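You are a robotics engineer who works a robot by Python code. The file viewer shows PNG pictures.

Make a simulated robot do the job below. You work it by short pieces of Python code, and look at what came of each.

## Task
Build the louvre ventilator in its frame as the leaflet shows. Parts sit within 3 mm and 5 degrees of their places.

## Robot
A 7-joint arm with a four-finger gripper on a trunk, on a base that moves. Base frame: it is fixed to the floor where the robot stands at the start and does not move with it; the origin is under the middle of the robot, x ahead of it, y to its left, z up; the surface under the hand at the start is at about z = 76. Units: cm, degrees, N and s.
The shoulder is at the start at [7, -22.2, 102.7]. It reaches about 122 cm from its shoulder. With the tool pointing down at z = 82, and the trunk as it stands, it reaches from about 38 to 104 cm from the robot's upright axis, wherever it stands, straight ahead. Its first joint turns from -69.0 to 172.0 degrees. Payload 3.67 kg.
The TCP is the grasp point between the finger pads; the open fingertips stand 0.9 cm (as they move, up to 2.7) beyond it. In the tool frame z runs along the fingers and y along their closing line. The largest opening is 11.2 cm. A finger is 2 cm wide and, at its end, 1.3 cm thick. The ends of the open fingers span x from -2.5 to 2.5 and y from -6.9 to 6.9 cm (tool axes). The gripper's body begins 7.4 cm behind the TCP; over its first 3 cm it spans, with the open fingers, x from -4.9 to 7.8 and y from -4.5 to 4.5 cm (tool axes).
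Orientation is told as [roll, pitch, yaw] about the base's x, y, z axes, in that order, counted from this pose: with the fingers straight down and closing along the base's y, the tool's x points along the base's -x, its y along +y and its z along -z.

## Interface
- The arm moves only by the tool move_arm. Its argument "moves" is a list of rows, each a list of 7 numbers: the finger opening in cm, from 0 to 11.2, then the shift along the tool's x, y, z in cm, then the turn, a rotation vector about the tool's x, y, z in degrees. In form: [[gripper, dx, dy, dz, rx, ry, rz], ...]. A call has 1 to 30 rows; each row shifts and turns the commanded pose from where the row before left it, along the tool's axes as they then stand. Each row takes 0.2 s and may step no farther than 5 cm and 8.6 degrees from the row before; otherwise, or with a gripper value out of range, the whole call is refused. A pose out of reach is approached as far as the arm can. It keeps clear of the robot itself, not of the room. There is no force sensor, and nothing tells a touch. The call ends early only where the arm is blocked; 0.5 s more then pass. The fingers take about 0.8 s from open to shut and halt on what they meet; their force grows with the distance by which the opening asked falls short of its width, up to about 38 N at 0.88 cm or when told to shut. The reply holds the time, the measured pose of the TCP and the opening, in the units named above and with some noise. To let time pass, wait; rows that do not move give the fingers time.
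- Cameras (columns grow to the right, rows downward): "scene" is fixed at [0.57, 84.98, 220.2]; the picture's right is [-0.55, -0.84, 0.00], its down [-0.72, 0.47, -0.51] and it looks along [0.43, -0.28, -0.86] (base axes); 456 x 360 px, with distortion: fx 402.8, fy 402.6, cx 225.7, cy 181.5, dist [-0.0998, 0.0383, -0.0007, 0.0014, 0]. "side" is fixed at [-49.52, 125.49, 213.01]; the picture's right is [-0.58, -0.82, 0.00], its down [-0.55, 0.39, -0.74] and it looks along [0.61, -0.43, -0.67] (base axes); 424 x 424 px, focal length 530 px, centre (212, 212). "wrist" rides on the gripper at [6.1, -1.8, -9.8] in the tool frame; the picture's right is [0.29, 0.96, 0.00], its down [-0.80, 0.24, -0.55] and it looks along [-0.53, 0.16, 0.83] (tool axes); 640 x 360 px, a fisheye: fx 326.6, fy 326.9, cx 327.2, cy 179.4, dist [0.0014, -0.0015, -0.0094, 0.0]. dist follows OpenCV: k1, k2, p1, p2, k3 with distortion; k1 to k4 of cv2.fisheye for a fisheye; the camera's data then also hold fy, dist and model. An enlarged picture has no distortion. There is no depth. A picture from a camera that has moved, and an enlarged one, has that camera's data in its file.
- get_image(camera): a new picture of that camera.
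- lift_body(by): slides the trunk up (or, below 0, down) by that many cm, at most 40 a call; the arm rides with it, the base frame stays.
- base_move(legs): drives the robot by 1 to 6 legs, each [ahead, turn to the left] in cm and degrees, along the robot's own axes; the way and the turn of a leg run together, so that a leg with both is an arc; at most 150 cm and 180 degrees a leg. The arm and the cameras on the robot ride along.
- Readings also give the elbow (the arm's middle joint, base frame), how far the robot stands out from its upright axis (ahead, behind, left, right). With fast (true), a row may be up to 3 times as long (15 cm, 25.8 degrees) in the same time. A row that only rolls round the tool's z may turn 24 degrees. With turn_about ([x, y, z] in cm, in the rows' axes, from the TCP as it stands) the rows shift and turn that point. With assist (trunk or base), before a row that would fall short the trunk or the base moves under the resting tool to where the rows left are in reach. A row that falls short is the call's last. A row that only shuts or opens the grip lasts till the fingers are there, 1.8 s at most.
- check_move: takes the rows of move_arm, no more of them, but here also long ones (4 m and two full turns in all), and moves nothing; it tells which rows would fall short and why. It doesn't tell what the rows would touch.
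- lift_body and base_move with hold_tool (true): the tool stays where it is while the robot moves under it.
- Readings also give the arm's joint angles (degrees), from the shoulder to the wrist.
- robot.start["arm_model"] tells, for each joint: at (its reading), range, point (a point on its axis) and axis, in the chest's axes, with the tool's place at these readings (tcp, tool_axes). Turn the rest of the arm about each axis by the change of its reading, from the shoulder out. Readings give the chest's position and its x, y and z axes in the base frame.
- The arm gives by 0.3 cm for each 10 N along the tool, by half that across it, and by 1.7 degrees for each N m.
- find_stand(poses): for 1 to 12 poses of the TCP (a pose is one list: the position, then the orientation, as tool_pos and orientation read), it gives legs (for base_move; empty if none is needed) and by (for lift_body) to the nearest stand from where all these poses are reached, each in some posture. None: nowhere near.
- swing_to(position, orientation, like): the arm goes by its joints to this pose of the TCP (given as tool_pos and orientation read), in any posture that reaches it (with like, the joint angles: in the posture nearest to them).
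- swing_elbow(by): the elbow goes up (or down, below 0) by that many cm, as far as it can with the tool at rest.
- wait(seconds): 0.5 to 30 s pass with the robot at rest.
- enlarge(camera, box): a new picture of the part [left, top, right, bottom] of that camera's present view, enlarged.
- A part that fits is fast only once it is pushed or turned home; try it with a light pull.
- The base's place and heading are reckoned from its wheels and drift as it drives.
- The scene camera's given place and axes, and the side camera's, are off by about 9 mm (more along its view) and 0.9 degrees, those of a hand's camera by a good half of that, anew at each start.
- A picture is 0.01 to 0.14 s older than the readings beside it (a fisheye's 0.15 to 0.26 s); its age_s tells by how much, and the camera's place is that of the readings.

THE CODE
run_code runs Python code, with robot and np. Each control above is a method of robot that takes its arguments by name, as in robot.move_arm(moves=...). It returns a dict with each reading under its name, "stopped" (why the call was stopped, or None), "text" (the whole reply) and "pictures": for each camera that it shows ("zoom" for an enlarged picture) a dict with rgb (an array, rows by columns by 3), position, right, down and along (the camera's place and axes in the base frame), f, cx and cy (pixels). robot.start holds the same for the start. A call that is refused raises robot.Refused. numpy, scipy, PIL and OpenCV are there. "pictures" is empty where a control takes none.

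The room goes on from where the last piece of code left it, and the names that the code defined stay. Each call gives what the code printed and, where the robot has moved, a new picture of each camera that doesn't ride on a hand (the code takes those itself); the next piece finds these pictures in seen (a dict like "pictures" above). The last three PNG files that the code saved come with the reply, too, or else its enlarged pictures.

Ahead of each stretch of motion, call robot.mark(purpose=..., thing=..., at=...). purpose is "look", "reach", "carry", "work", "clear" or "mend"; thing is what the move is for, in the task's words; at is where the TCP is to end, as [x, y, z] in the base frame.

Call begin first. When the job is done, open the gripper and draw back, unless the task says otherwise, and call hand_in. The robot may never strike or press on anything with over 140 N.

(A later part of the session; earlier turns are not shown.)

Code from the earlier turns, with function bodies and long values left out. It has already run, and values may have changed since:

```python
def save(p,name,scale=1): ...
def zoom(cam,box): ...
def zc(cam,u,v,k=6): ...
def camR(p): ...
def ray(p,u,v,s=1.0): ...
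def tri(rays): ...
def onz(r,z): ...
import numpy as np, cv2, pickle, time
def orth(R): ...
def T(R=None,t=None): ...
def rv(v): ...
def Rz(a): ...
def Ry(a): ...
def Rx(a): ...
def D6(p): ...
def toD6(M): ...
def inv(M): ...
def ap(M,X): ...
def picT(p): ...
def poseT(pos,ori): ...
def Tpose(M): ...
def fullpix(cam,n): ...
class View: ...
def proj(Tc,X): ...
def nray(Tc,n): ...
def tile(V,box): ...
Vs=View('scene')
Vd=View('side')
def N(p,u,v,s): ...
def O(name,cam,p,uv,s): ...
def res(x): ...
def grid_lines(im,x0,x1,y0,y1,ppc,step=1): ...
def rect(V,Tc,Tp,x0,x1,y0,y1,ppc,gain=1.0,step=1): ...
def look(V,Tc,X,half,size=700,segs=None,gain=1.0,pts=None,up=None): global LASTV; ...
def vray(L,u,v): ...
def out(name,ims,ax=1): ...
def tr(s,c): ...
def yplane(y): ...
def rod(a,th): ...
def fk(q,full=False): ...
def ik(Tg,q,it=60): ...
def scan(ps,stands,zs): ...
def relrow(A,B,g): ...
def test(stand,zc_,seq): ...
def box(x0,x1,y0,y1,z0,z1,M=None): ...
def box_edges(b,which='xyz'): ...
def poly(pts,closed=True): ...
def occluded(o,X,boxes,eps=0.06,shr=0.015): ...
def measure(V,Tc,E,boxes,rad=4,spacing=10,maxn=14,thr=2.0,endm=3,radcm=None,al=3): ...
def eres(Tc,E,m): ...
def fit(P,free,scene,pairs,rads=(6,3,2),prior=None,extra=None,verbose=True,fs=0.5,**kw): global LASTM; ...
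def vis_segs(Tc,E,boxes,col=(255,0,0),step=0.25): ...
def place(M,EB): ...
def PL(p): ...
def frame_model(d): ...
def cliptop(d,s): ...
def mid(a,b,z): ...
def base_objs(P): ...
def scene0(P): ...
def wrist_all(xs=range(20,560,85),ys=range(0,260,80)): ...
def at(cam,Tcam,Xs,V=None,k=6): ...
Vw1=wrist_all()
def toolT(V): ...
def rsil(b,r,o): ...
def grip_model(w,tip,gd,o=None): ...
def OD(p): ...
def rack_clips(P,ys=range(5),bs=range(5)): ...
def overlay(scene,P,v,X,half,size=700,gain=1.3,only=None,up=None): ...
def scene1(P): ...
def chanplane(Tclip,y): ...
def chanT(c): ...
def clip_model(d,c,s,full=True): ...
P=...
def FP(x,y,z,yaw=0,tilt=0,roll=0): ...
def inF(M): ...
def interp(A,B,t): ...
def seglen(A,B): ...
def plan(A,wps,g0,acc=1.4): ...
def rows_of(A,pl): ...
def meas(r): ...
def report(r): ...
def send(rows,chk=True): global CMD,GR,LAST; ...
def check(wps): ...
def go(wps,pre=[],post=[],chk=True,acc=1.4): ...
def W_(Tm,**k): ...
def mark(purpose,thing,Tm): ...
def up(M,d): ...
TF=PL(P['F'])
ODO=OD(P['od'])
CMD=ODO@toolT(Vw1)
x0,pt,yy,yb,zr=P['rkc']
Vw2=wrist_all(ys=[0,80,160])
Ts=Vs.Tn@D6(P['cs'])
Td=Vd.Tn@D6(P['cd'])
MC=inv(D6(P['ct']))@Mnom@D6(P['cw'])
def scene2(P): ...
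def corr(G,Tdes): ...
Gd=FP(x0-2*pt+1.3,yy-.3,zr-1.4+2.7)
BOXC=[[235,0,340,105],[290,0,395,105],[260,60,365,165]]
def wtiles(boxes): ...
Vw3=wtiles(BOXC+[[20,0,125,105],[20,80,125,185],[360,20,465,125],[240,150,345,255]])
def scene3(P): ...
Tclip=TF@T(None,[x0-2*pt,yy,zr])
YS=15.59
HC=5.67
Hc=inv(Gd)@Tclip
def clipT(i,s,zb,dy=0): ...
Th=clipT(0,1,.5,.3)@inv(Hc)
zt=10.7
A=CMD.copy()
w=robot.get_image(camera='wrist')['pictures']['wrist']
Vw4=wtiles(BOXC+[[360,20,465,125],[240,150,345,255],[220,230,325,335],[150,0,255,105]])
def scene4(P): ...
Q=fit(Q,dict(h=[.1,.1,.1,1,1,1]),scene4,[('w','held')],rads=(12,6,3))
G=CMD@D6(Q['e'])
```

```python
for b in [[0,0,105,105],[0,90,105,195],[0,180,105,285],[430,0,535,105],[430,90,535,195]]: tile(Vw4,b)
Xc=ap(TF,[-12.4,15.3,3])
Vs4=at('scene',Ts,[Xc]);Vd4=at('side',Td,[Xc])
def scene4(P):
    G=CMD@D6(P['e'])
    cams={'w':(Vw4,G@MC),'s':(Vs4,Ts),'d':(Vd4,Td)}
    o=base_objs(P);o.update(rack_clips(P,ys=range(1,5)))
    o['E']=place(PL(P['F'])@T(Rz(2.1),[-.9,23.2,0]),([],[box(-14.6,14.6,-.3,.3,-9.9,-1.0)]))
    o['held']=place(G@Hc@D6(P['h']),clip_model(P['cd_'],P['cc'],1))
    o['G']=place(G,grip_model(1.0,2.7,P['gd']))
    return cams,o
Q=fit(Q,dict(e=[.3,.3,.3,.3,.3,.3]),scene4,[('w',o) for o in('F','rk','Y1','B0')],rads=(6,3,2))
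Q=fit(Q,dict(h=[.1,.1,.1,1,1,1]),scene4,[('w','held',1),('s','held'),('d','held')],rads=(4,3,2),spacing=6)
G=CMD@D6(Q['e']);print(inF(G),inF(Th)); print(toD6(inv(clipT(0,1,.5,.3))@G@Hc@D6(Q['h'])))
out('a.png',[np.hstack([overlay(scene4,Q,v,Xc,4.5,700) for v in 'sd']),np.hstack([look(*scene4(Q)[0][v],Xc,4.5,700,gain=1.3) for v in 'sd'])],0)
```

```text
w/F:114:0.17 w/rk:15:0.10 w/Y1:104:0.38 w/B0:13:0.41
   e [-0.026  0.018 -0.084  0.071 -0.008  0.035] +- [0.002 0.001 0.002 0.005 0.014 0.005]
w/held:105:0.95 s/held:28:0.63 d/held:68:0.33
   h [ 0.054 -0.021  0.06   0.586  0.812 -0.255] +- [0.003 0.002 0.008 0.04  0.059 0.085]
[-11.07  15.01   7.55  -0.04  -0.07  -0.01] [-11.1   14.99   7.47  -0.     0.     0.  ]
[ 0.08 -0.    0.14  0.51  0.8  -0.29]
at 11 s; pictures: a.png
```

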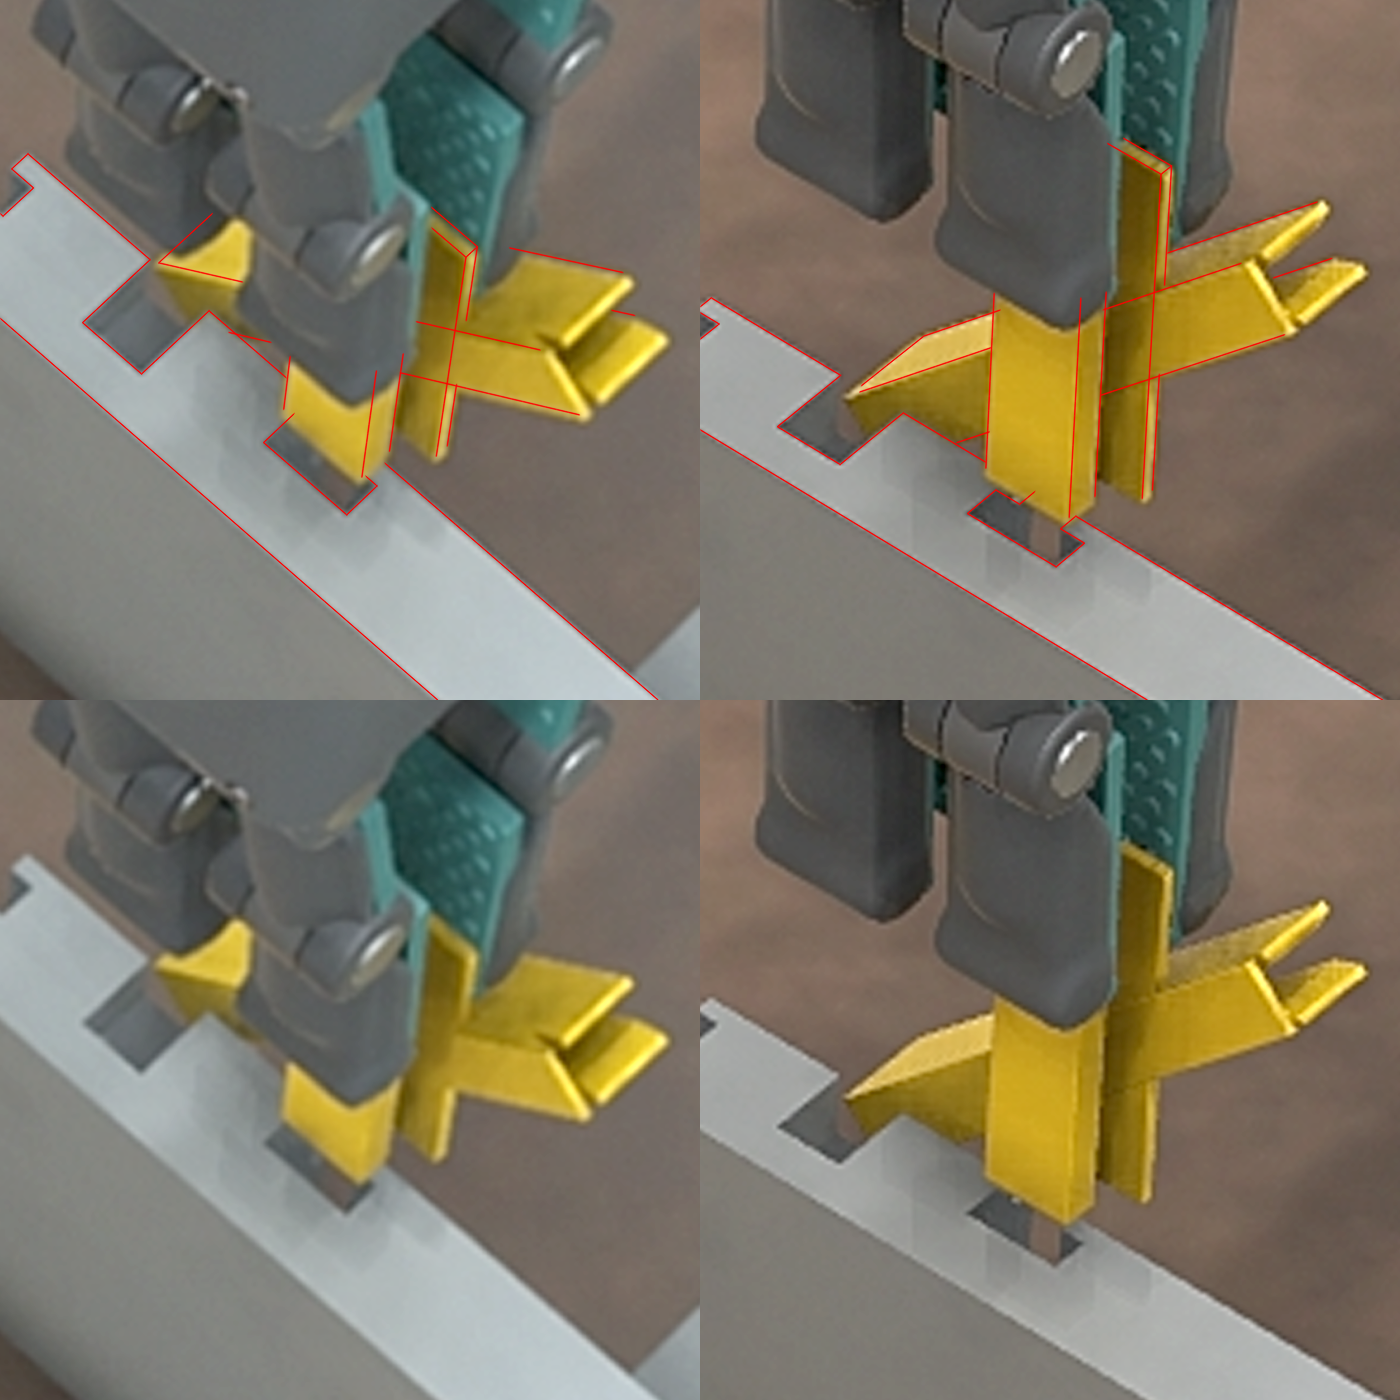

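```python
lib7=r'''
_clip0=clip_model
def clip_model2(P,s):
    d=P['cd_'];c=P['cc'];hx,hy,nx,py0,py1,px=d;H,n0,s0,s1,g,t,yo,fl,sl,wb=c
    H1,H2,ins,ls,ln,ws,wy,lu=P['cx']
    E,B=_clip0(d,c,s);M=chanT(c)
    # rail end
    for a in(-1,1):
        E.append(np.array([(a*hx,-hy,-H1),(a*hx,hy,-H1)]))
    E.append(np.array([(-hx+ins,s*(hy-ins),-H2),(hx-ins,s*(hy-ins),-H2)]))
    # mouth: outer silhouette of the lower lip, tip of the web
    E.append(ap(M,[(ls,-s*1.05,-ln),(ls,-s*(yo-.05),-ln)]))
    E.append(ap(M,[(ws,-s*wy,-g-t+.05),(ws,-s*wy,g+t-.05)]))
    return E,B
'''
open('lib7.py','w').write(lib7); exec(lib7)
def rack_clips(P,ys=range(5),bs=range(5)):
    TF=PL(P['F']);x0,pt,yy,yb,z=P['rkc'];o={}
    for nm,s,y,ks in(('Y',1,yy,ys),('B',-1,yb,bs)):
        m=clip_model2(P,s)
        for i in ks:o[nm+str(i)]=place(TF@T(None,[x0+(i-2)*pt,y,z])@D6(P['d'+nm+str(i)]),m)
    return o
for nm in 'YB':
    for i in range(5): P['d'+nm+str(i)]=np.zeros(6)
P['cx']=np.array([5.6,5.8,.1,-1.4,.54,-1.4,.65,0])
P['e4']=Q['e'].copy();P['h4']=Q['h'].copy();P['e2']=np.array([.167,.146,-.197,.143,0,-.043]);CMD4=CMD.copy()
def sceneA(P):
    O=OD(P['od']);G4=CMD4@D6(P['e4']);G2=ODO@toolT(Vw2)@D6(P['e2']);Ts=Vs.Tn@D6(P['cs']);Td=Vd.Tn@D6(P['cd'])
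    cams={'s':(Vs,Ts),'d':(Vd,Td),'w1':(Vw1,O@Vw1.Tn@D6(P['cw'])@D6(P['e1'])),'w2':(Vw2,G2@MC),'w4':(Vw4,G4@MC),'s4':(Vs4,Ts),'d4':(Vd4,Td)}
    TF=PL(P['F']);x0,x1,y0,y1,z=P['rk']
    o={'F':place(TF,frame_model(P['fd'])),'rk':place(TF,(poly([(x0,y0,z),(x1,y0,z),(x1,y1,z),(x0,y1,z)]),[box(x0,x1,y0,y1,-9.9,z)]))}
    o.update(rack_clips(P));o['Y0@s,d,w1,w2']=o.pop('Y0')
    o['E']=place(TF@T(Rz(2.1),[-.9,23.2,0]),([],[box(-14.6,14.6,-.3,.3,-9.9,-1.0)]))
    o['held@w4,s4,d4']=place(G4@Hc@D6(P['h4']),clip_model2(P,1))
    o['G1@w1']=place(O@toolT(Vw1),GM1);o['G2@w2']=place(G2,GM2);o['G4@w4,s4,d4']=place(G4,GM4)
    return cams,o
GM1=grip_model(11.2,.9,P['gd']);GM2=grip_model(2.2,2.75,P['gd']);GM4=grip_model(1.05,2.75,P['gd'])
P['e1']=np.zeros(6)
Y0='Y0@s,d,w1,w2';HD='held@w4,s4,d4'
ap_=[(v,o,0.5) for v in('s','d') for o in('F',Y0,'B0','Y1','B1','Y2','B2','Y3','B3','Y4','B4','rk')]+[('w1',o,.8) for o in('F','rk','Y4','Y3','Y2','B3')]+[('w2',o,1) for o in('F','rk',Y0,'Y1','B0')]+[('w4',o,1) for o in('F','rk','Y1','B0',HD)]+[(v,o) for v in('s4','d4') for o in('F',HD)]
fr=dict(cd_=.03,cc=[.1,.1,0,.1,.03,.03,.1,0,1,0],cx=[.2,.2,.1,.1,.1,.1,0,0],rkc=.1,rk=.1,e1=.2,e2=.2,e4=.2,h4=[.2,.2,.2,1,1,1],fd=.02,cs=[.1,.1,.1,.05,.05,.05],cd=[.1,.1,.1,.05,.05,.05])
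for nm in 'YB':
    for i in range(5): fr['d'+nm+str(i)]=[.05,.05,.005,.7,.7,.7]
t=time.time();PA=fit(P,fr,sceneA,ap_,rads=(5,3,2),spacing=7);print(time.time()-t)
G=CMD4@D6(PA['e4']);print(toD6(inv(clipT(0,1,.5,.3))@G@Hc@D6(PA['h4'])))
out('a.png',[np.hstack([overlay(sceneA,PA,v,Xc,4.5,700) for v in('s4','d4')]),np.hstack([overlay(sceneA,PA,'w4',ap(G,[2.3,-.4,3.5]),2.8,700),overlay(sceneA,PA,'w2',ap(TF,[-16.3,27.6,-3]),3.3,700)])],0)
```

```text
s/F:247:0.11 s/Y0:29:0.08 s/B0:65:0.13 s/Y1:32:0.14 s/B1:59:0.14 s/Y2:28:0.18 s/B2:56:0.12 s/Y3:25:0.16 s/B3:49:0.15 s/Y4:27:0.17 s/B4:45:0.17 s/rk:30:0.05 d/F:262:0.07 d/Y0:38:0.18 d/B0:74:0.12 d/Y1:41:0.21 d/B1:77:0.07 d/Y2:38:0.22 d/B2:79:0.12 d/Y3:39:0.15 d/B3:73:0.09 d/Y4:36:0.14 d/B4:74:0.08 d/rk:31:0.06 w1/F:278:0.10 w1/rk:27:0.13 w1/Y4:117:0.29 w1/Y3:85:0.24 w1/Y2:84:0.27 w1/B3:77:0.27 w2/F:142:0.12 w2/rk:17:0.20 w2/Y0:143:0.24 w2/Y1:112:0.32 w2/B0:91:0.30 w4/F:163:0.24 w4/rk:15:0.44 w4/Y1:129:0.31 w4/B0:14:0.34 w4/held:141:0.42 s4/F:69:0.06 s4/held:30:0.51 d4/F:66:0.04 d4/held:63:0.23
   cd_ [0.703 0.259 0.307 0.649 0.854 1.185] +- [0.001 0.001 0.001 0.001 0.001 0.002]
   cc [ 5.762 -2.819 -1.4    7.583  0.235  0.305  2.206  0.45  45.011  0.95 ] +- [0.013 0.003 0.017 0.002 0.003 0.002 0.067]
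   cx [ 5.668  5.822 -0.023 -1.393  0.526 -1.371  0.65   0.   ] +- [0.032 0.07  0.044 0.007 0.006 0.006]
   rkc [ 0.008  7.799 28.323 31.655 -1.74 ] +- [0.016 0.012 0.024 0.024 0.006]
   rk [-18.491  18.517  27.787  32.197  -4.115] +- [0.008 0.009 0.01  0.012 0.008]
   e1 [ 0.01  -0.005 -0.016 -0.031 -0.022 -0.005] +- [0.014 0.012 0.01  0.02  0.029 0.011]
   e2 [ 0.174  0.13  -0.224 -0.042 -0.021 -0.063] +- [0.008 0.01  0.008 0.036 0.028 0.019]
   e4 [-0.016  0.024 -0.078  0.067 -0.063  0.052] +- [0.007 0.007 0.008 0.013 0.024 0.012]
   h4 [ 0.05  -0.015  0.071  0.499  0.636 -0.302] +- [0.003 0.002 0.008 0.041 0.072 0.04 ]
   fd [18.791 14.989 16.997  6.2    0.745  0.345  0.308  0.899  0.535  1.297] +- [0.007 0.006 0.006 0.002 0.002 0.003 0.003 0.002 0.001 0.003]
   cs [ 0.284 -0.516 -1.668 -0.192 -0.452 -0.484] +- [0.06  0.05  0.054 0.018 0.021 0.009]
   cd [-0.255  0.481  0.498  0.094 -0.461  0.399] +- [0.049 0.038 0.065 0.011 0.015 0.009]
   dY0 [ 0.     0.001 -0.002  0.671 -0.191 -0.133] +- [0.027 0.022 0.004 0.055 0.071 0.044]
   dY1 [ 0.001 -0.002  0.003  0.64  -0.103 -0.195] +- [0.019 0.022 0.004 0.053 0.072 0.05 ]
   dY2 [-0.005 -0.007 -0.002  0.775 -0.181 -0.198] +- [0.016 0.022 0.004 0.148 0.141 0.179]
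   dY3 [ 0.     0.001  0.001  0.69  -0.291 -0.171] +- [0.02  0.022 0.004 0.182 0.123 0.182]
   dY4 [-0.005  0.007  0.002  0.538 -0.257 -0.205] +- [0.027 0.022 0.004 0.095 0.088 0.137]
   dB0 [ 0.001  0.006  0.002 -0.66  -0.076  0.119] +- [0.027 0.022 0.004 0.072 0.078 0.064]
   dB1 [-0.003  0.    -0.    -0.405  0.017 -0.444] +- [0.02  0.023 0.005 0.122 0.114 0.202]
   dB2 [ 0.    -0.003 -0.    -0.517  0.    -0.188] +- [0.017 0.022 0.005 0.12  0.114 0.199]
   dB3 [ 0.009 -0.004 -0.003 -0.552  0.006 -0.068] +- [0.02  0.022 0.004 0.104 0.088 0.122]
   dB4 [ 0.     0.002 -0.    -0.525  0.052 -0.35 ] +- [0.028 0.023 0.005 0.133 0.116 0.221]
11.444132089614868
[ 0.07  0.01  0.15  0.43  0.57 -0.35]
at 11 s; pictures: a.png
```

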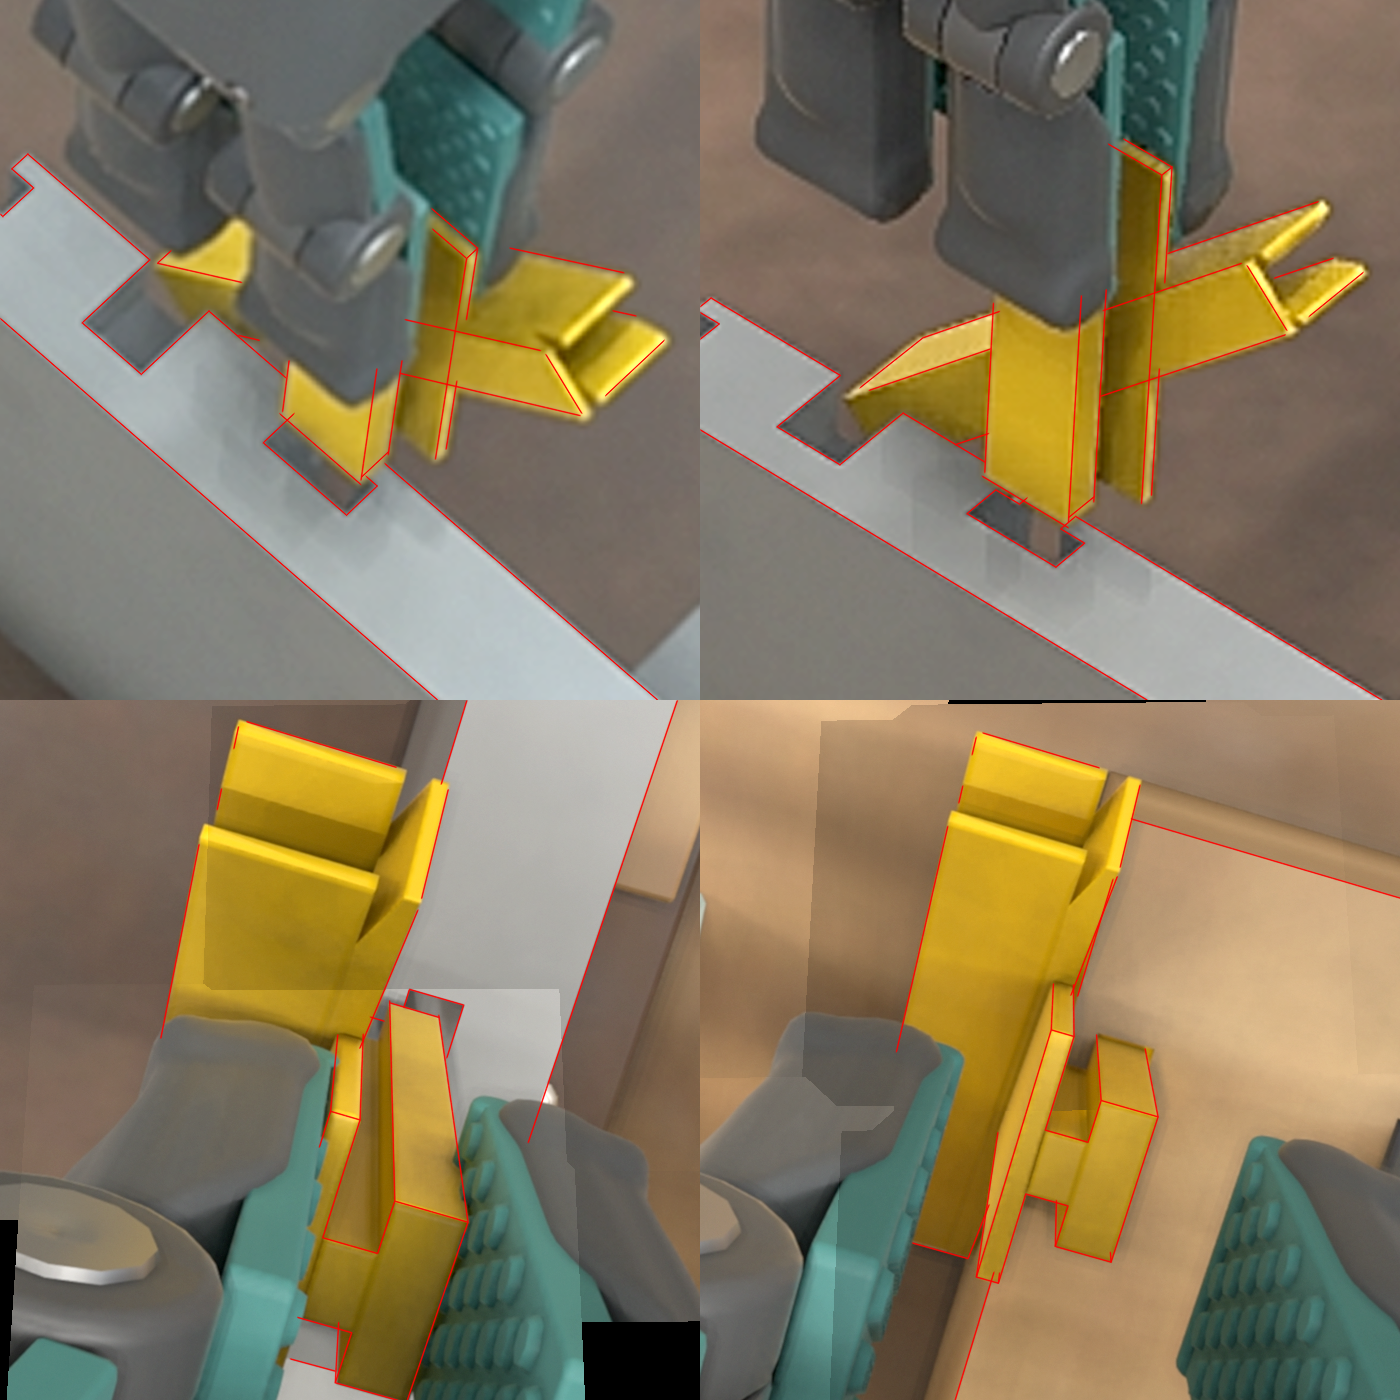

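```python
P=PA;pickle.dump(P,open('P.pkl','wb'))
Ts=Vs.Tn@D6(P['cs']);Td=Vd.Tn@D6(P['cd']);HC=5.8;YS=14.989+(.308+.899)/2
lib8=r'''
CM={1:clip_model2(P,1),-1:clip_model2(P,-1)};FM=frame_model(P['fd'])
def rackT(nm):
    x0,pt,yy,yb,z=P['rkc'];return TF@T(None,[x0+(int(nm[1])-2)*pt,yy if nm[0]=='Y' else yb,z])@D6(P['d'+nm])
def static_objs():
    x0,x1,y0,y1,z=P['rk']
    o={'F':place(TF,FM),'rk':place(TF,(poly([(x0,y0,z),(x1,y0,z),(x1,y1,z),(x0,y1,z)]),[box(x0,x1,y0,y1,-9.9,z)]))}
    for k,(M,m) in ST.items(): o[k]=place(M,m)
    return o
def near_objs(o,X,n=4,pre='YB'):
    ks=[k for k in o if k[0] in pre and len(k)==2 and len(o[k][0])]
    return sorted(ks,key=lambda k:np.linalg.norm(ST[k][0][:3,3]-X))[:n]
def see(model,H0,boxes,wopen,Xfix=(),hs=[.1,.1,.1,1,1,1],rads=(25,10,4),hrads=(10,5),e0=None,verbose=False,feat=None,es=.3,wsig=1.):
    """vision: true tool pose G and the held part's pose H in the tool frame"""
    global SC,SQ_
    V=wtiles(boxes);vs={'w':V}
    if len(Xfix): vs['s']=at('scene',Ts,Xfix);vs['d']=at('side',Td,Xfix)
    so=static_objs();C=CMD.copy();gm=grip_model(wopen-.05,2.75 if wopen<4 else 2.5,P['gd'])
    def sc(Q):
        G=C@D6(Q['e']);cams={'w':(V,G@MC)}
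        if 's' in vs: cams['s']=(vs['s'],Ts);cams['d']=(vs['d'],Td)
        o=dict(so);o['G']=place(G,gm)
        if model is not None: o['held']=place(G@H0@D6(Q['h']),model)
        return cams,o
    Q=dict(e=np.zeros(6) if e0 is None else e0,h=np.zeros(6))
    ft=[('w',k,1. if k in('F','rk') else 1.5) for k in (feat or ['F','rk']+near_objs(so,C[:3,3]))]
    Q=fit(Q,dict(e=es),sc,ft,rads=rads,verbose=False,spacing=7)
    pr=ft
    if model is not None:
        hp=[('w','held',wsig)]+([('s','held',.5),('d','held',.5)] if 's' in vs else [])
        Q=fit(Q,dict(h=hs),sc,hp[:1],rads=hrads,verbose=False,spacing=7)
        Q=fit(Q,dict(e=es,h=hs),sc,ft+hp,rads=(3,2),verbose=verbose,spacing=7,prior=dict(e=np.zeros(6),h=np.zeros(6)));pr=ft+hp
    else: Q=fit(Q,dict(e=es),sc,ft,rads=(3,2),verbose=verbose,spacing=7)
    print(' '.join('%s/%s:%d:%.2f'%(p[0],p[1],len(r),np.median(np.abs(r))) for p,r in zip(pr,LASTM[2]) if len(r)),'sd_e',LASTM[3]['e'])
    SC,SQ_=sc,Q;G=C@D6(Q['e'])
    print('tool',inF(G),'e',Q['e'],'h',Q['h'])
    return G,(H0@D6(Q['h']) if model is not None else None)
def clipT(i,s,zb,dy=0): return TF@T(None,[(i-2)*6.2,s*(YS-dy),zb+HC])
def clipdev(M,i,s):
    d=toD6(inv(clipT(i,s,0)@T(None,[0,0,-HC]))@M@T(None,[0,0,-HC]))
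    with np.printoptions(precision=3): print('rail end vs slot mouth',d)
    return d
BX_L=BOXC+[[240,150,345,255],[220,230,325,335],[0,0,105,105],[0,90,105,195],[430,0,535,105],[430,90,535,195]]
'''
open('lib8.py','w').write(lib8); exec(lib8)
ST={nm+str(i):(rackT(nm+str(i)),CM[1 if nm=='Y' else -1]) for nm in 'YB' for i in range(5)}
ST['slatE']=(TF@T(Rz(2.1),[-.9,23.2,0]),([],[box(-14.6,14.6,-.3,.3,-9.9,-1.0)]))
del ST['Y0']
G=CMD4@D6(P['e4']);H=Hc@D6(P['h4'])
Tn_=clipT(0,1,.15)@inv(H)
mark('carry','first yellow clip',Tn_)
r=go([W_(corr(G,Tn_),v=.5)],chk=False)
G,H=see(CM[1],H,BX_L,1.1,[Xc],rads=(15,6),hrads=(5,),hs=[.03,.03,.03,.3,.3,.3])
d=clipdev(G@H,0,1)
def show3(X,half=3.5,Xw=None,hw=2.8):
    out('a.png',[overlay(SC,SQ_,v,X,half,520) for v in 'sd']+[overlay(SC,SQ_,'w',X if Xw is None else Xw,hw,520)])
show3(ap(TF,[-12.4,15.3,1.5]))
```

```text
t 11.6 stop None F [-11.13  15.28   7.01   0.45  -0.49  -0.7 ] cmd [-11.18  15.3    7.12   0.36  -0.43  -0.57] g 1.12 q [148  -3  30 103 -19 -48  61] chest 102.77
w/F:136:0.20 w/rk:15:0.36 w/Y1:136:0.36 w/B1:80:0.69 w/B0:11:0.51 w/held:149:0.40 s/held:28:0.52 d/held:60:0.35 sd_e [0.   0.   0.   0.01 0.02 0.01]
tool [-11.24  15.37   7.21  -0.06  -0.64  -0.38] e [ 0.06  0.07 -0.09  0.21  0.19  0.42] h [-0.01 -0.    0.03 -0.04 -0.1   0.04]
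rail end vs slot mouth [-0.109  0.037  0.194 -0.173  0.157 -0.33 ]
at 12 s; pictures: scene, side, a.png
```

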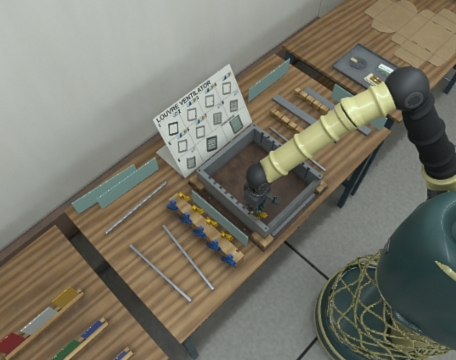

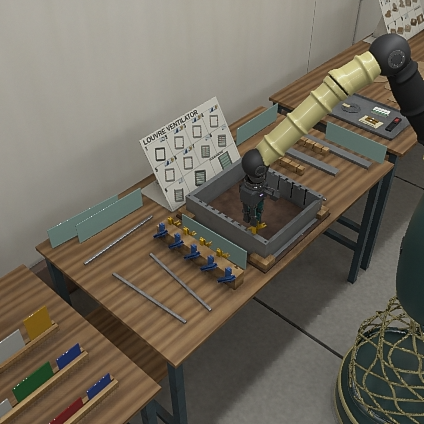

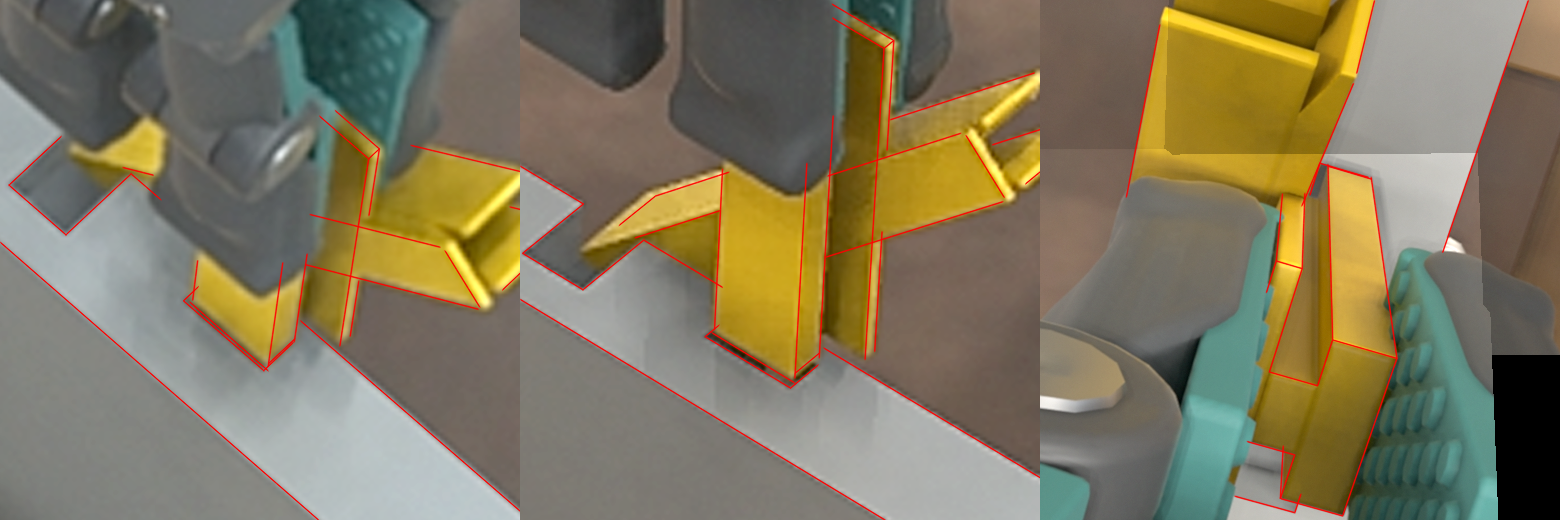

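```python
Tn_=clipT(0,1,.1)@inv(H)
r=go([W_(corr(G,Tn_),v=.5)],chk=False)
G,H=see(CM[1],H,BX_L,1.1,[Xc],rads=(15,6),hrads=(5,),hs=[.03,.03,.03,.3,.3,.3],e0=SQ_['e'])
d=clipdev(G@H,0,1)
show3(ap(TF,[-12.4,15.3,.5]),1.8,hw=1.5)
```

```text
t 12.8 stop None F [-11.1   15.25   7.     0.45  -0.39  -0.8 ] cmd [-11.09  15.25   7.03   0.68  -0.25  -0.73] g 1.12 q [148  -3  30 103 -19 -48  61] chest 102.77
w/F:120:0.16 w/rk:14:0.24 w/Y1:137:0.34 w/B1:81:0.71 w/B0:10:0.47 w/held:144:0.31 s/held:27:0.24 d/held:58:0.27 sd_e [0.   0.   0.   0.01 0.02 0.01]
tool [-11.19  15.33   7.09   0.44  -0.41  -0.83] e [ 0.1   0.08 -0.06  0.16 -0.1   0.24] h [ 0.    0.   -0.01 -0.04 -0.02 -0.04]
rail end vs slot mouth [-0.002  0.008  0.06   0.008 -0.307  0.137]
at 13 s; pictures: scene, side, a.png
```

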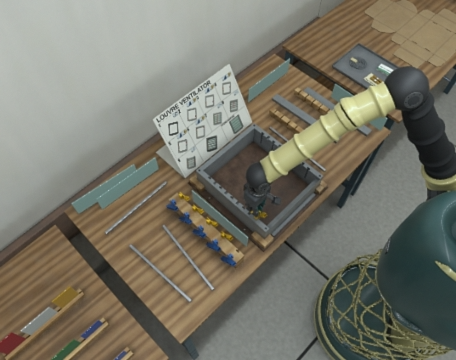

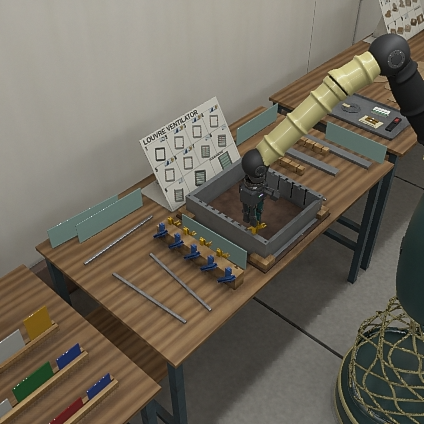

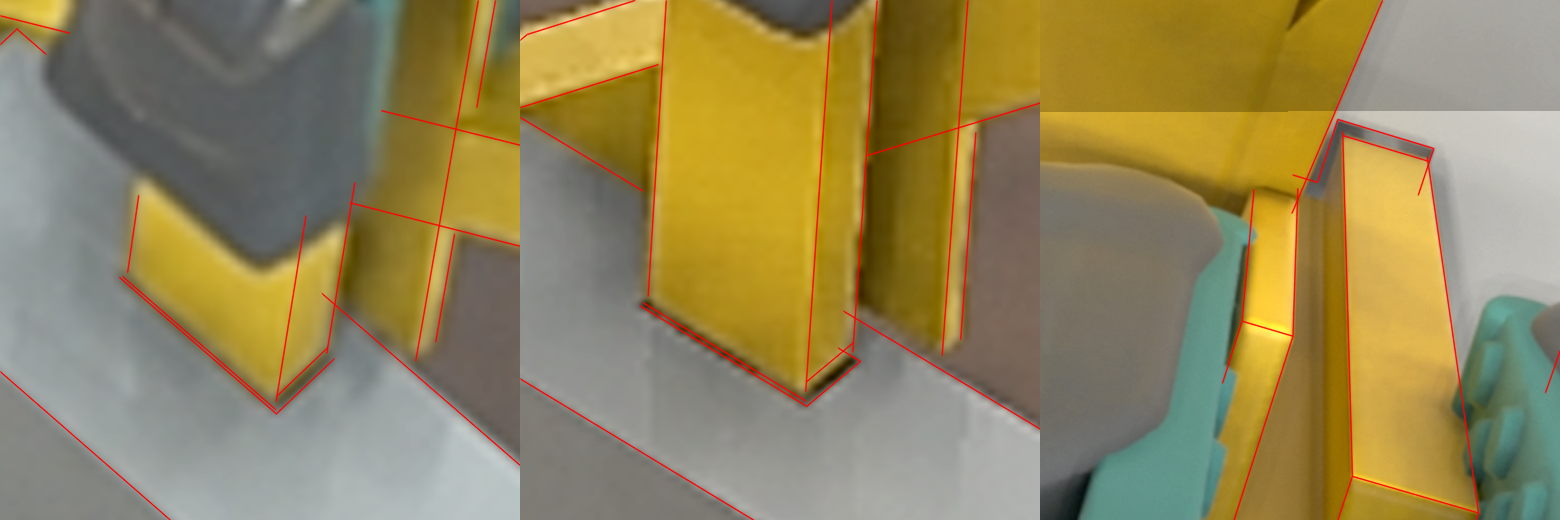

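```python
Tn_=clipT(0,1,-.75)@inv(H)
mark('work','first yellow clip',clipT(0,1,-4.1)@inv(H))
r=go([W_(up(CMD,-.8),v=.35)],chk=False)
G,H=see(CM[1],H,BX_L,1.1,[Xc],rads=(15,6),hrads=(8,4),hs=[.05,.05,.2,.5,.5,.5],e0=SQ_['e'])
d=clipdev(G@H,0,1)
show3(ap(TF,[-12.4,15.3,.5]),2.5,hw=2)
```

```text
t 13.7 stop None F [-11.07  15.19   6.25   0.55  -0.49  -0.6 ] cmd [-11.09  15.25   6.23   0.68  -0.25  -0.73] g 1.12 q [147  -4  30 103 -19 -47  61] chest 102.77
w/F:106:0.20 w/rk:11:0.33 w/Y1:136:0.44 w/B1:65:0.66 w/B0:5:0.45 w/held:140:0.41 s/held:22:0.67 d/held:53:0.30 sd_e [0.   0.   0.01 0.02 0.03 0.01]
tool [-11.16  15.3    6.4    0.49  -0.29  -0.84] e [ 0.07  0.05 -0.18  0.04 -0.11  0.2 ] h [ 0.01  0.   -0.02  0.01  0.05 -0.06]
rail end vs slot mouth [ 0.034 -0.01  -0.642  0.139 -0.262  0.126]
at 14 s; pictures: scene, side, a.png
```

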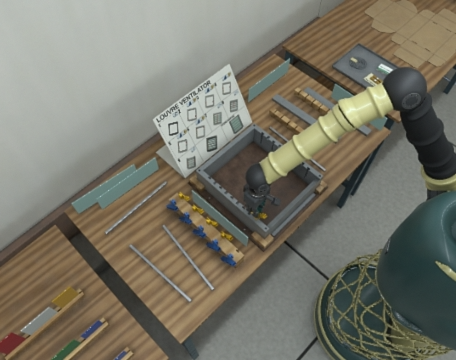

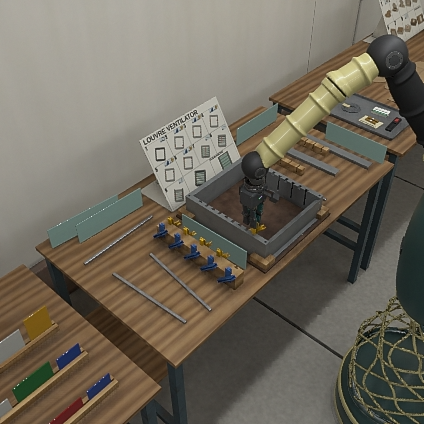

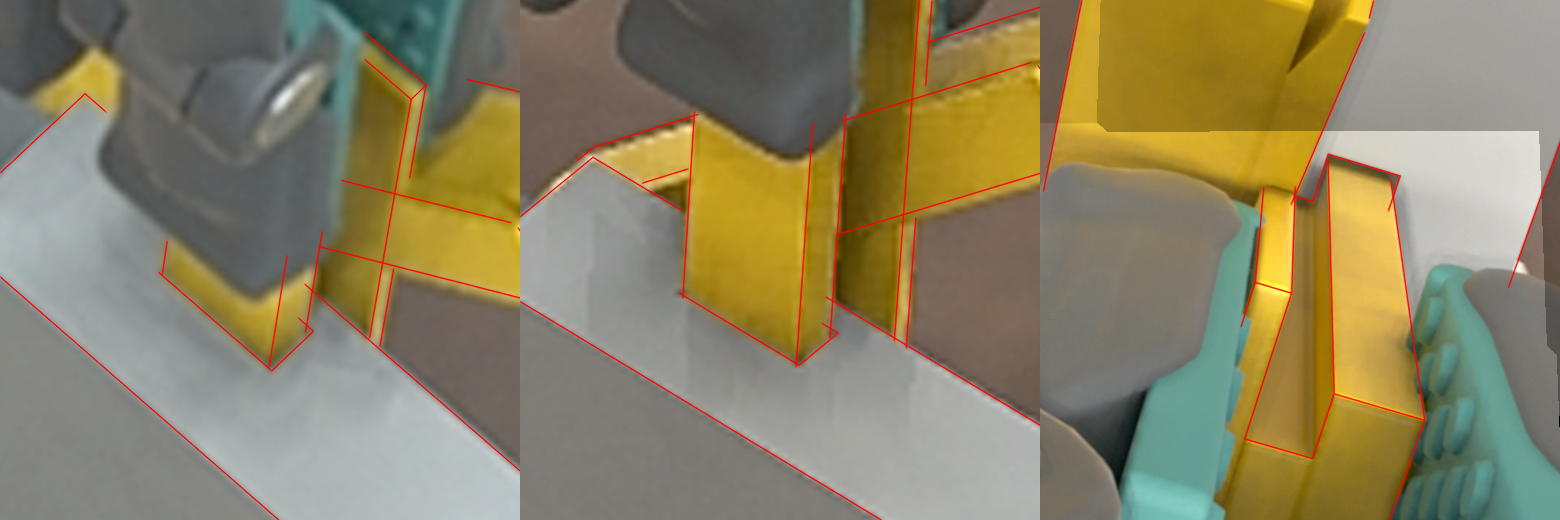

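```python
dz=inF(G)[2]-2.95
r=go([W_(up(CMD,-dz),v=1.2)],post=[2.2],chk=False)
def settle(i,s,z0=-6.85,boxes=None):
    Xf=ap(TF,[(i-2)*6.2,s*15,-2.5])
    G,Hh=see(CM[s],inv(CMD)@clipT(i,s,z0),boxes or BX_L,2.2,[Xf],rads=(15,6),hrads=(30,12,5),hs=[.1,.1,1,.7,.7,.7],e0=SQ_['e'])
    clipdev(G@Hh,i,s);show3(Xf,5,hw=4);return G,G@Hh
G,M=settle(0,1)
```

```text
t 15.2 stop None F [-10.95  15.15   2.84   0.55  -0.49  -0.7 ] cmd [-11.09  15.25   2.77   0.68  -0.25  -0.73] g 2.19 q [145  -5  28 104 -19 -44  61] chest 102.77
w/F:197:0.22 w/rk:3:0.25 w/Y1:54:0.35 w/held:65:0.82 s/held:3:0.38 d/held:1:1.38 sd_e [0.   0.   0.01 0.02 0.03 0.01]
tool [-11.15  15.32   2.76   0.51  -0.4   -0.81] e [ 0.06  0.07  0.01  0.14 -0.07  0.17] h [ 0.05  0.05  0.61 -2.43  1.35  1.38]
rail end vs slot mouth [-0.131 -0.14  -6.25  -2.566  1.279  1.206]
at 15 s; pictures: scene, side, a.png
```

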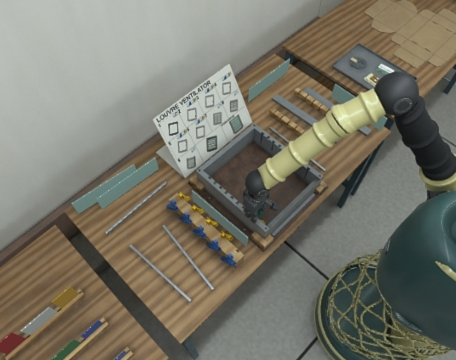

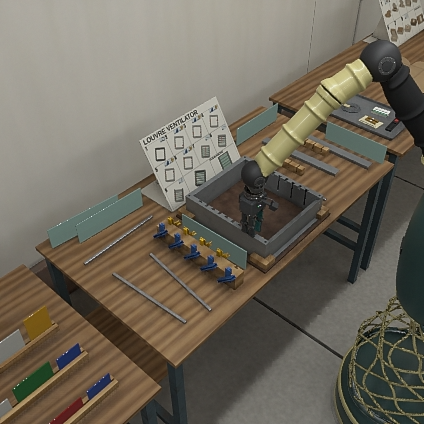

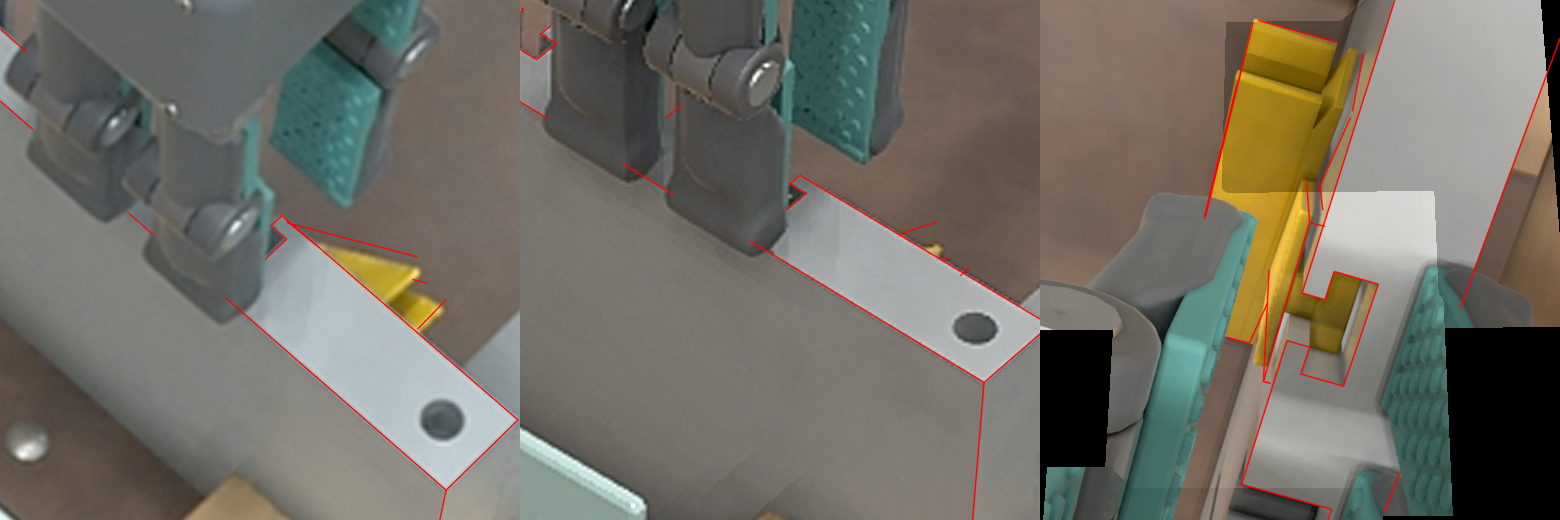

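```python
def score_z(sc,Q,key,idx,vals,pairs):
    res=[]
    for v in vals:
        Q2=dict(Q);a=Q[key].copy();a[idx]=v;Q2[key]=a
        cams,objs=sc(Q2);bx=[b for o in objs.values() for b in o[1]];n=0
        for vv,o in pairs:
            m=measure(*cams[vv],objs[o][0],bx,3,spacing=7)
            if len(m[0]): n+=np.sum(np.abs(eres(cams[vv][1],objs[o][0],m))<1.2)
        res.append(n)
    return np.array(res)
Q=dict(SQ_);Q['h']=np.array([0,-.03,0,.4,0,0])
vals=np.arange(-.5,1,.05);sc_=score_z(SC,Q,'h',2,vals,[('w','held'),('s','held'),('d','held')]);print(list(zip(vals.round(2).tolist(),sc_.tolist())))
Q['h'][2]=vals[np.argmax(sc_)]
Q=fit(Q,dict(h=[.03,.03,.2,.3,.3,.3]),SC,[('w','held',1),('s','held'),('d','held')],rads=(5,3,2),spacing=7);SQ_=Q
M=G@inv(CMD)@clipT(0,1,-6.85)@D6(Q['h']);clipdev(M,0,1)
show3(ap(TF,[-13.5,14.8,-2]),3,hw=3)
Tp=yplane(-14.989)
out('b.png',[rect(Vd,Td,Tp,-14,-4,-8,-5,120,2.4,.5),rect(Vw1,ODO@Vw1.Tn@D6(P['cw']),yplane(14.989),4,14,-8,-5,120,2,.5)],0)
```

```text
[(-0.5, 14), (-0.45, 11), (-0.4, 13), (-0.35, 8), (-0.3, 6), (-0.25, 7), (-0.2, 7), (-0.15, 9), (-0.1, 12), (-0.05, 17), (-0.0, 27), (0.05, 27), (0.1, 29), (0.15, 28), (0.2, 38), (0.25, 24), (0.3, 28), (0.35, 33), (0.4, 21), (0.45, 19), (0.5, 20), (0.55, 7), (0.6, 7), (0.65, 11), (0.7, 10), (0.75, 5), (0.8, 8), (0.85, 9), (0.9, 8), (0.95, 6)]
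w/held:54:0.75 s/held:5:0.13 d/held:0:0.00
   h [ 0.035 -0.035  0.275  0.171  0.036  0.028] +- [0.012 0.003 0.039 0.077 0.067 0.048]
rail end vs slot mouth [-0.017  0.035 -6.588  0.03  -0.037 -0.148]
at 15 s; pictures: a.png, b.png
```

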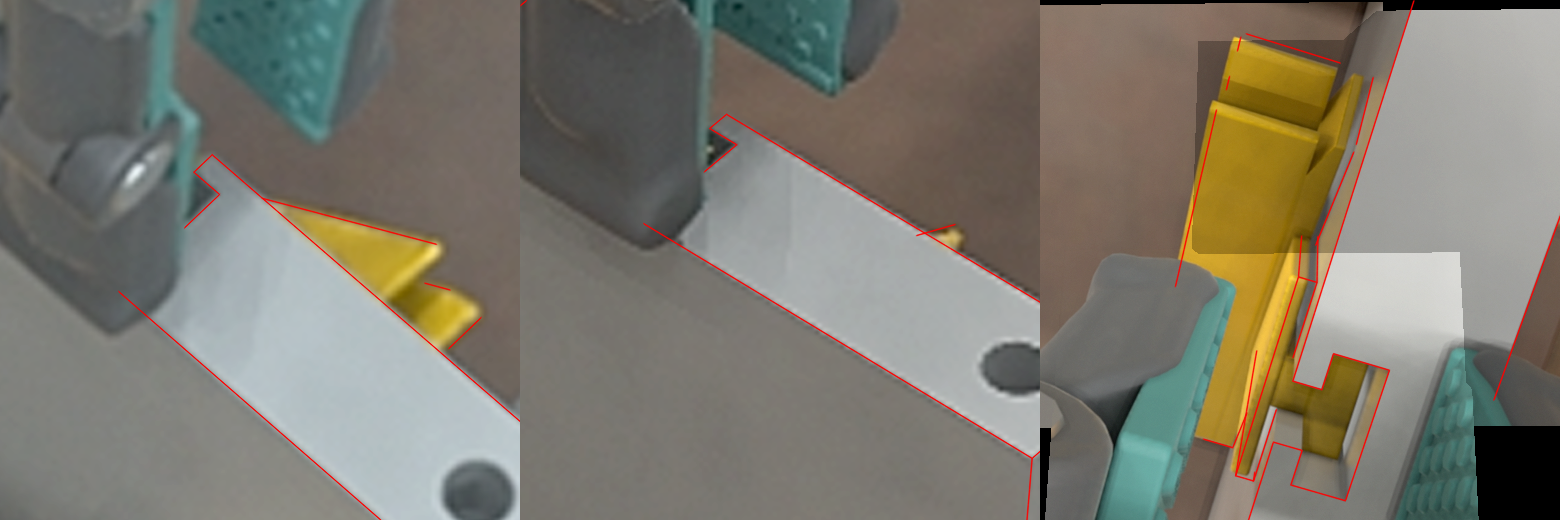

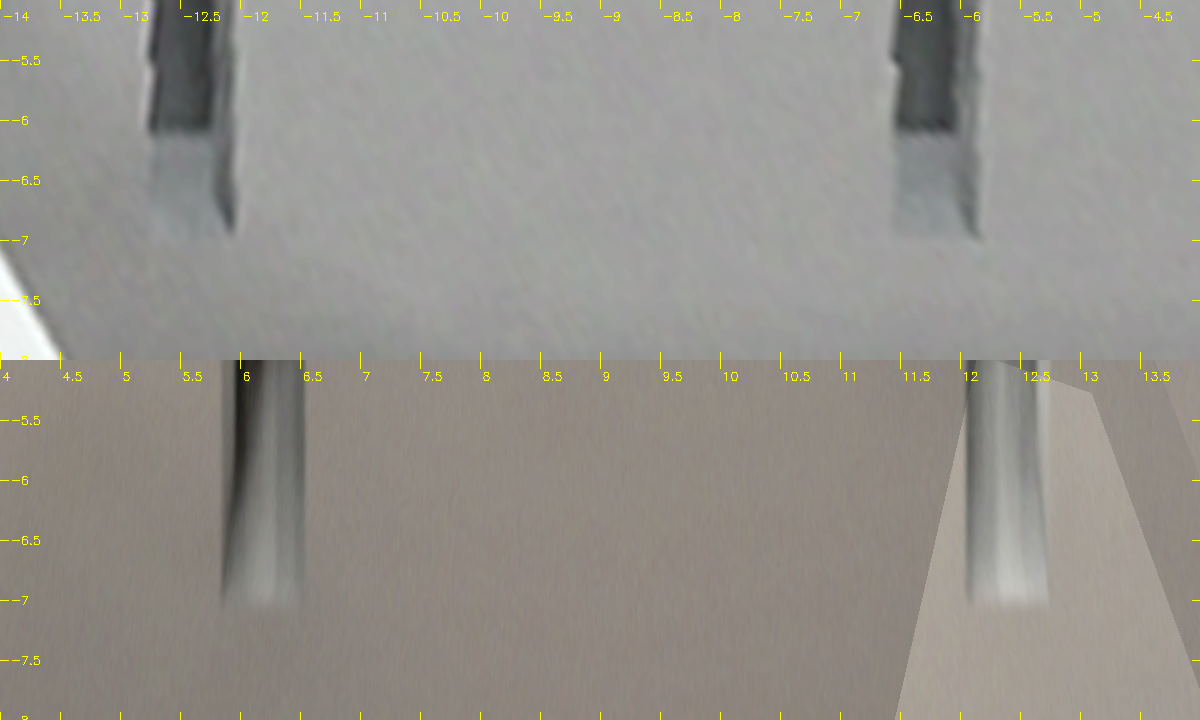

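```python
def refit(M0,model,sig,views='wsd',rads=(8,4,2),verbose=True,skip=()):
    global SC,SQ_
    cams,objs=SC(SQ_);objs={k:v for k,v in objs.items() if k!='held' and k not in skip}
    def sc(Q): return cams,{**objs,'held':place(M0@D6(Q['h']),model)}
    Q=fit(dict(h=np.zeros(6),e=SQ_['e']),dict(h=sig),sc,[(v,'held',1 if v=='w' else .5) for v in views if v in cams],rads=rads,spacing=7,verbose=verbose)
    SC,SQ_=sc,Q;return M0@D6(Q['h'])
M=refit(clipT(0,1,-6.95)@D6(np.array([0,-.03,0,.4,0,0])),CM[1],[.03,.03,.3,.3,.3,.3]);clipdev(M,0,1)
show3(ap(TF,[-13.5,14.8,-2]),3,hw=3)
```

```text
w/held:104:0.29 s/held:5:0.32 d/held:0:0.00
   h [ 0.051 -0.005  0.114 -0.257 -0.203  0.207] +- [0.003 0.001 0.011 0.046 0.043 0.037]
rail end vs slot mouth [ 0.072 -0.021 -6.836  0.143 -0.204  0.206]
at 15 s; pictures: a.png
```

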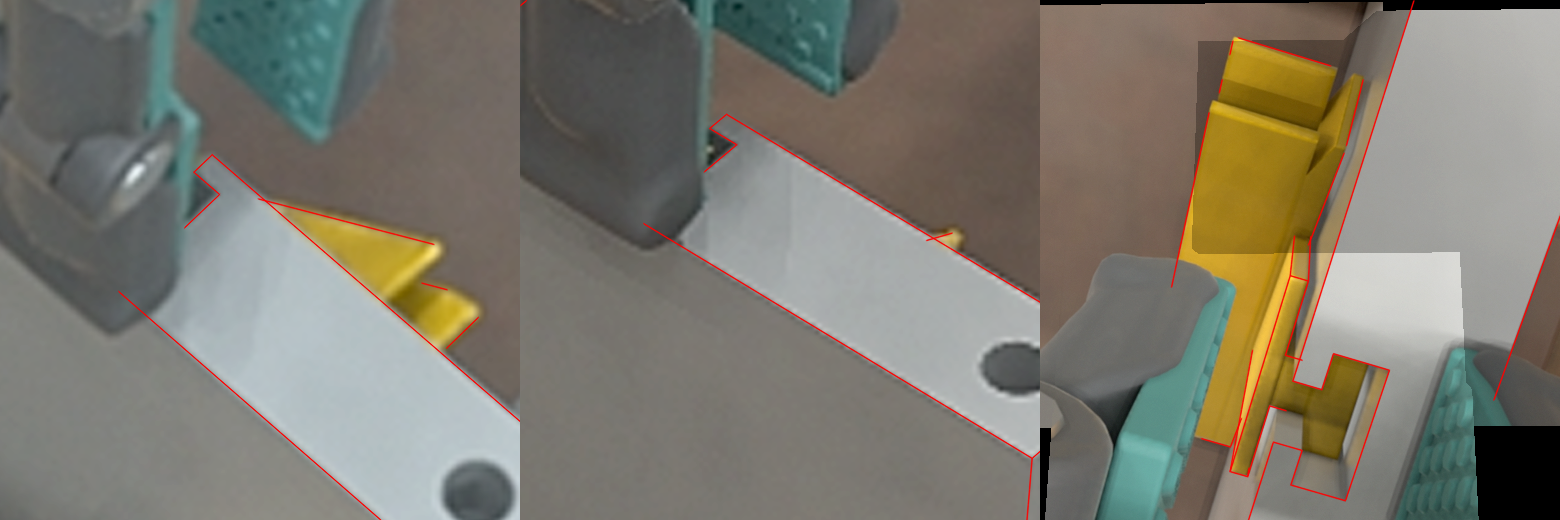

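```python
ST['Ya']=(clipT(0,1,-6.97),CM[1])
def graspT(nm):
    s=1 if nm[0]=='Y' else -1;x0,pt,yy,yb,z=P['rkc']
    return FP(x0+(int(nm[1])-2)*pt+1.3,(yy if s>0 else yb)-s*.29,z-1.4+2.7)
def reach_clip(nm,word):
    Gd=graspT(nm);mark('reach',word,Gd);z=5.0
    C=T(None,TF[:3,:3]@[.05,0,0])@Gd
    go([W_(up(CMD,z-inF(CMD)[2]),r=1.8,g=2.4),W_(up(C,z-inF(C)[2]),r=2.6),W_(C,v=1.6,g=2.3)])
    G,_=see(None,None,BOXC+[[20,0,125,105],[20,80,125,185],[360,20,465,125],[240,150,345,255]],2.3)
    print('grasp error',toD6(inv(Gd)@G));return G,Gd
G,Gd=reach_clip('B0','first blue clip')
out('a.png',[overlay(SC,SQ_,'w',ap(G,[2,0,3]),5,700)])
```

```text
t 17.8 stop None F [-14.12  31.92  -0.35   0.05  -0.     0.1 ] cmd [-14.24  31.94  -0.44  -0.     0.     0.  ] g 2.38 q [135 -15  36  86 -20 -51  70] chest 102.76
w/F:9:0.62 w/rk:17:0.06 w/B0:181:0.36 w/B1:92:0.69 sd_e [0.   0.   0.   0.03 0.03 0.01]
tool [-14.3   31.97  -0.44   0.1    0.01   0.01] e [ 0.06  0.03 -0.   -0.01  0.01 -0.1 ] h [0. 0. 0. 0. 0. 0.]
grasp error [ 0.01  0.03 -0.   -0.01  0.01 -0.1 ]
at 18 s; pictures: scene, side, a.png
```

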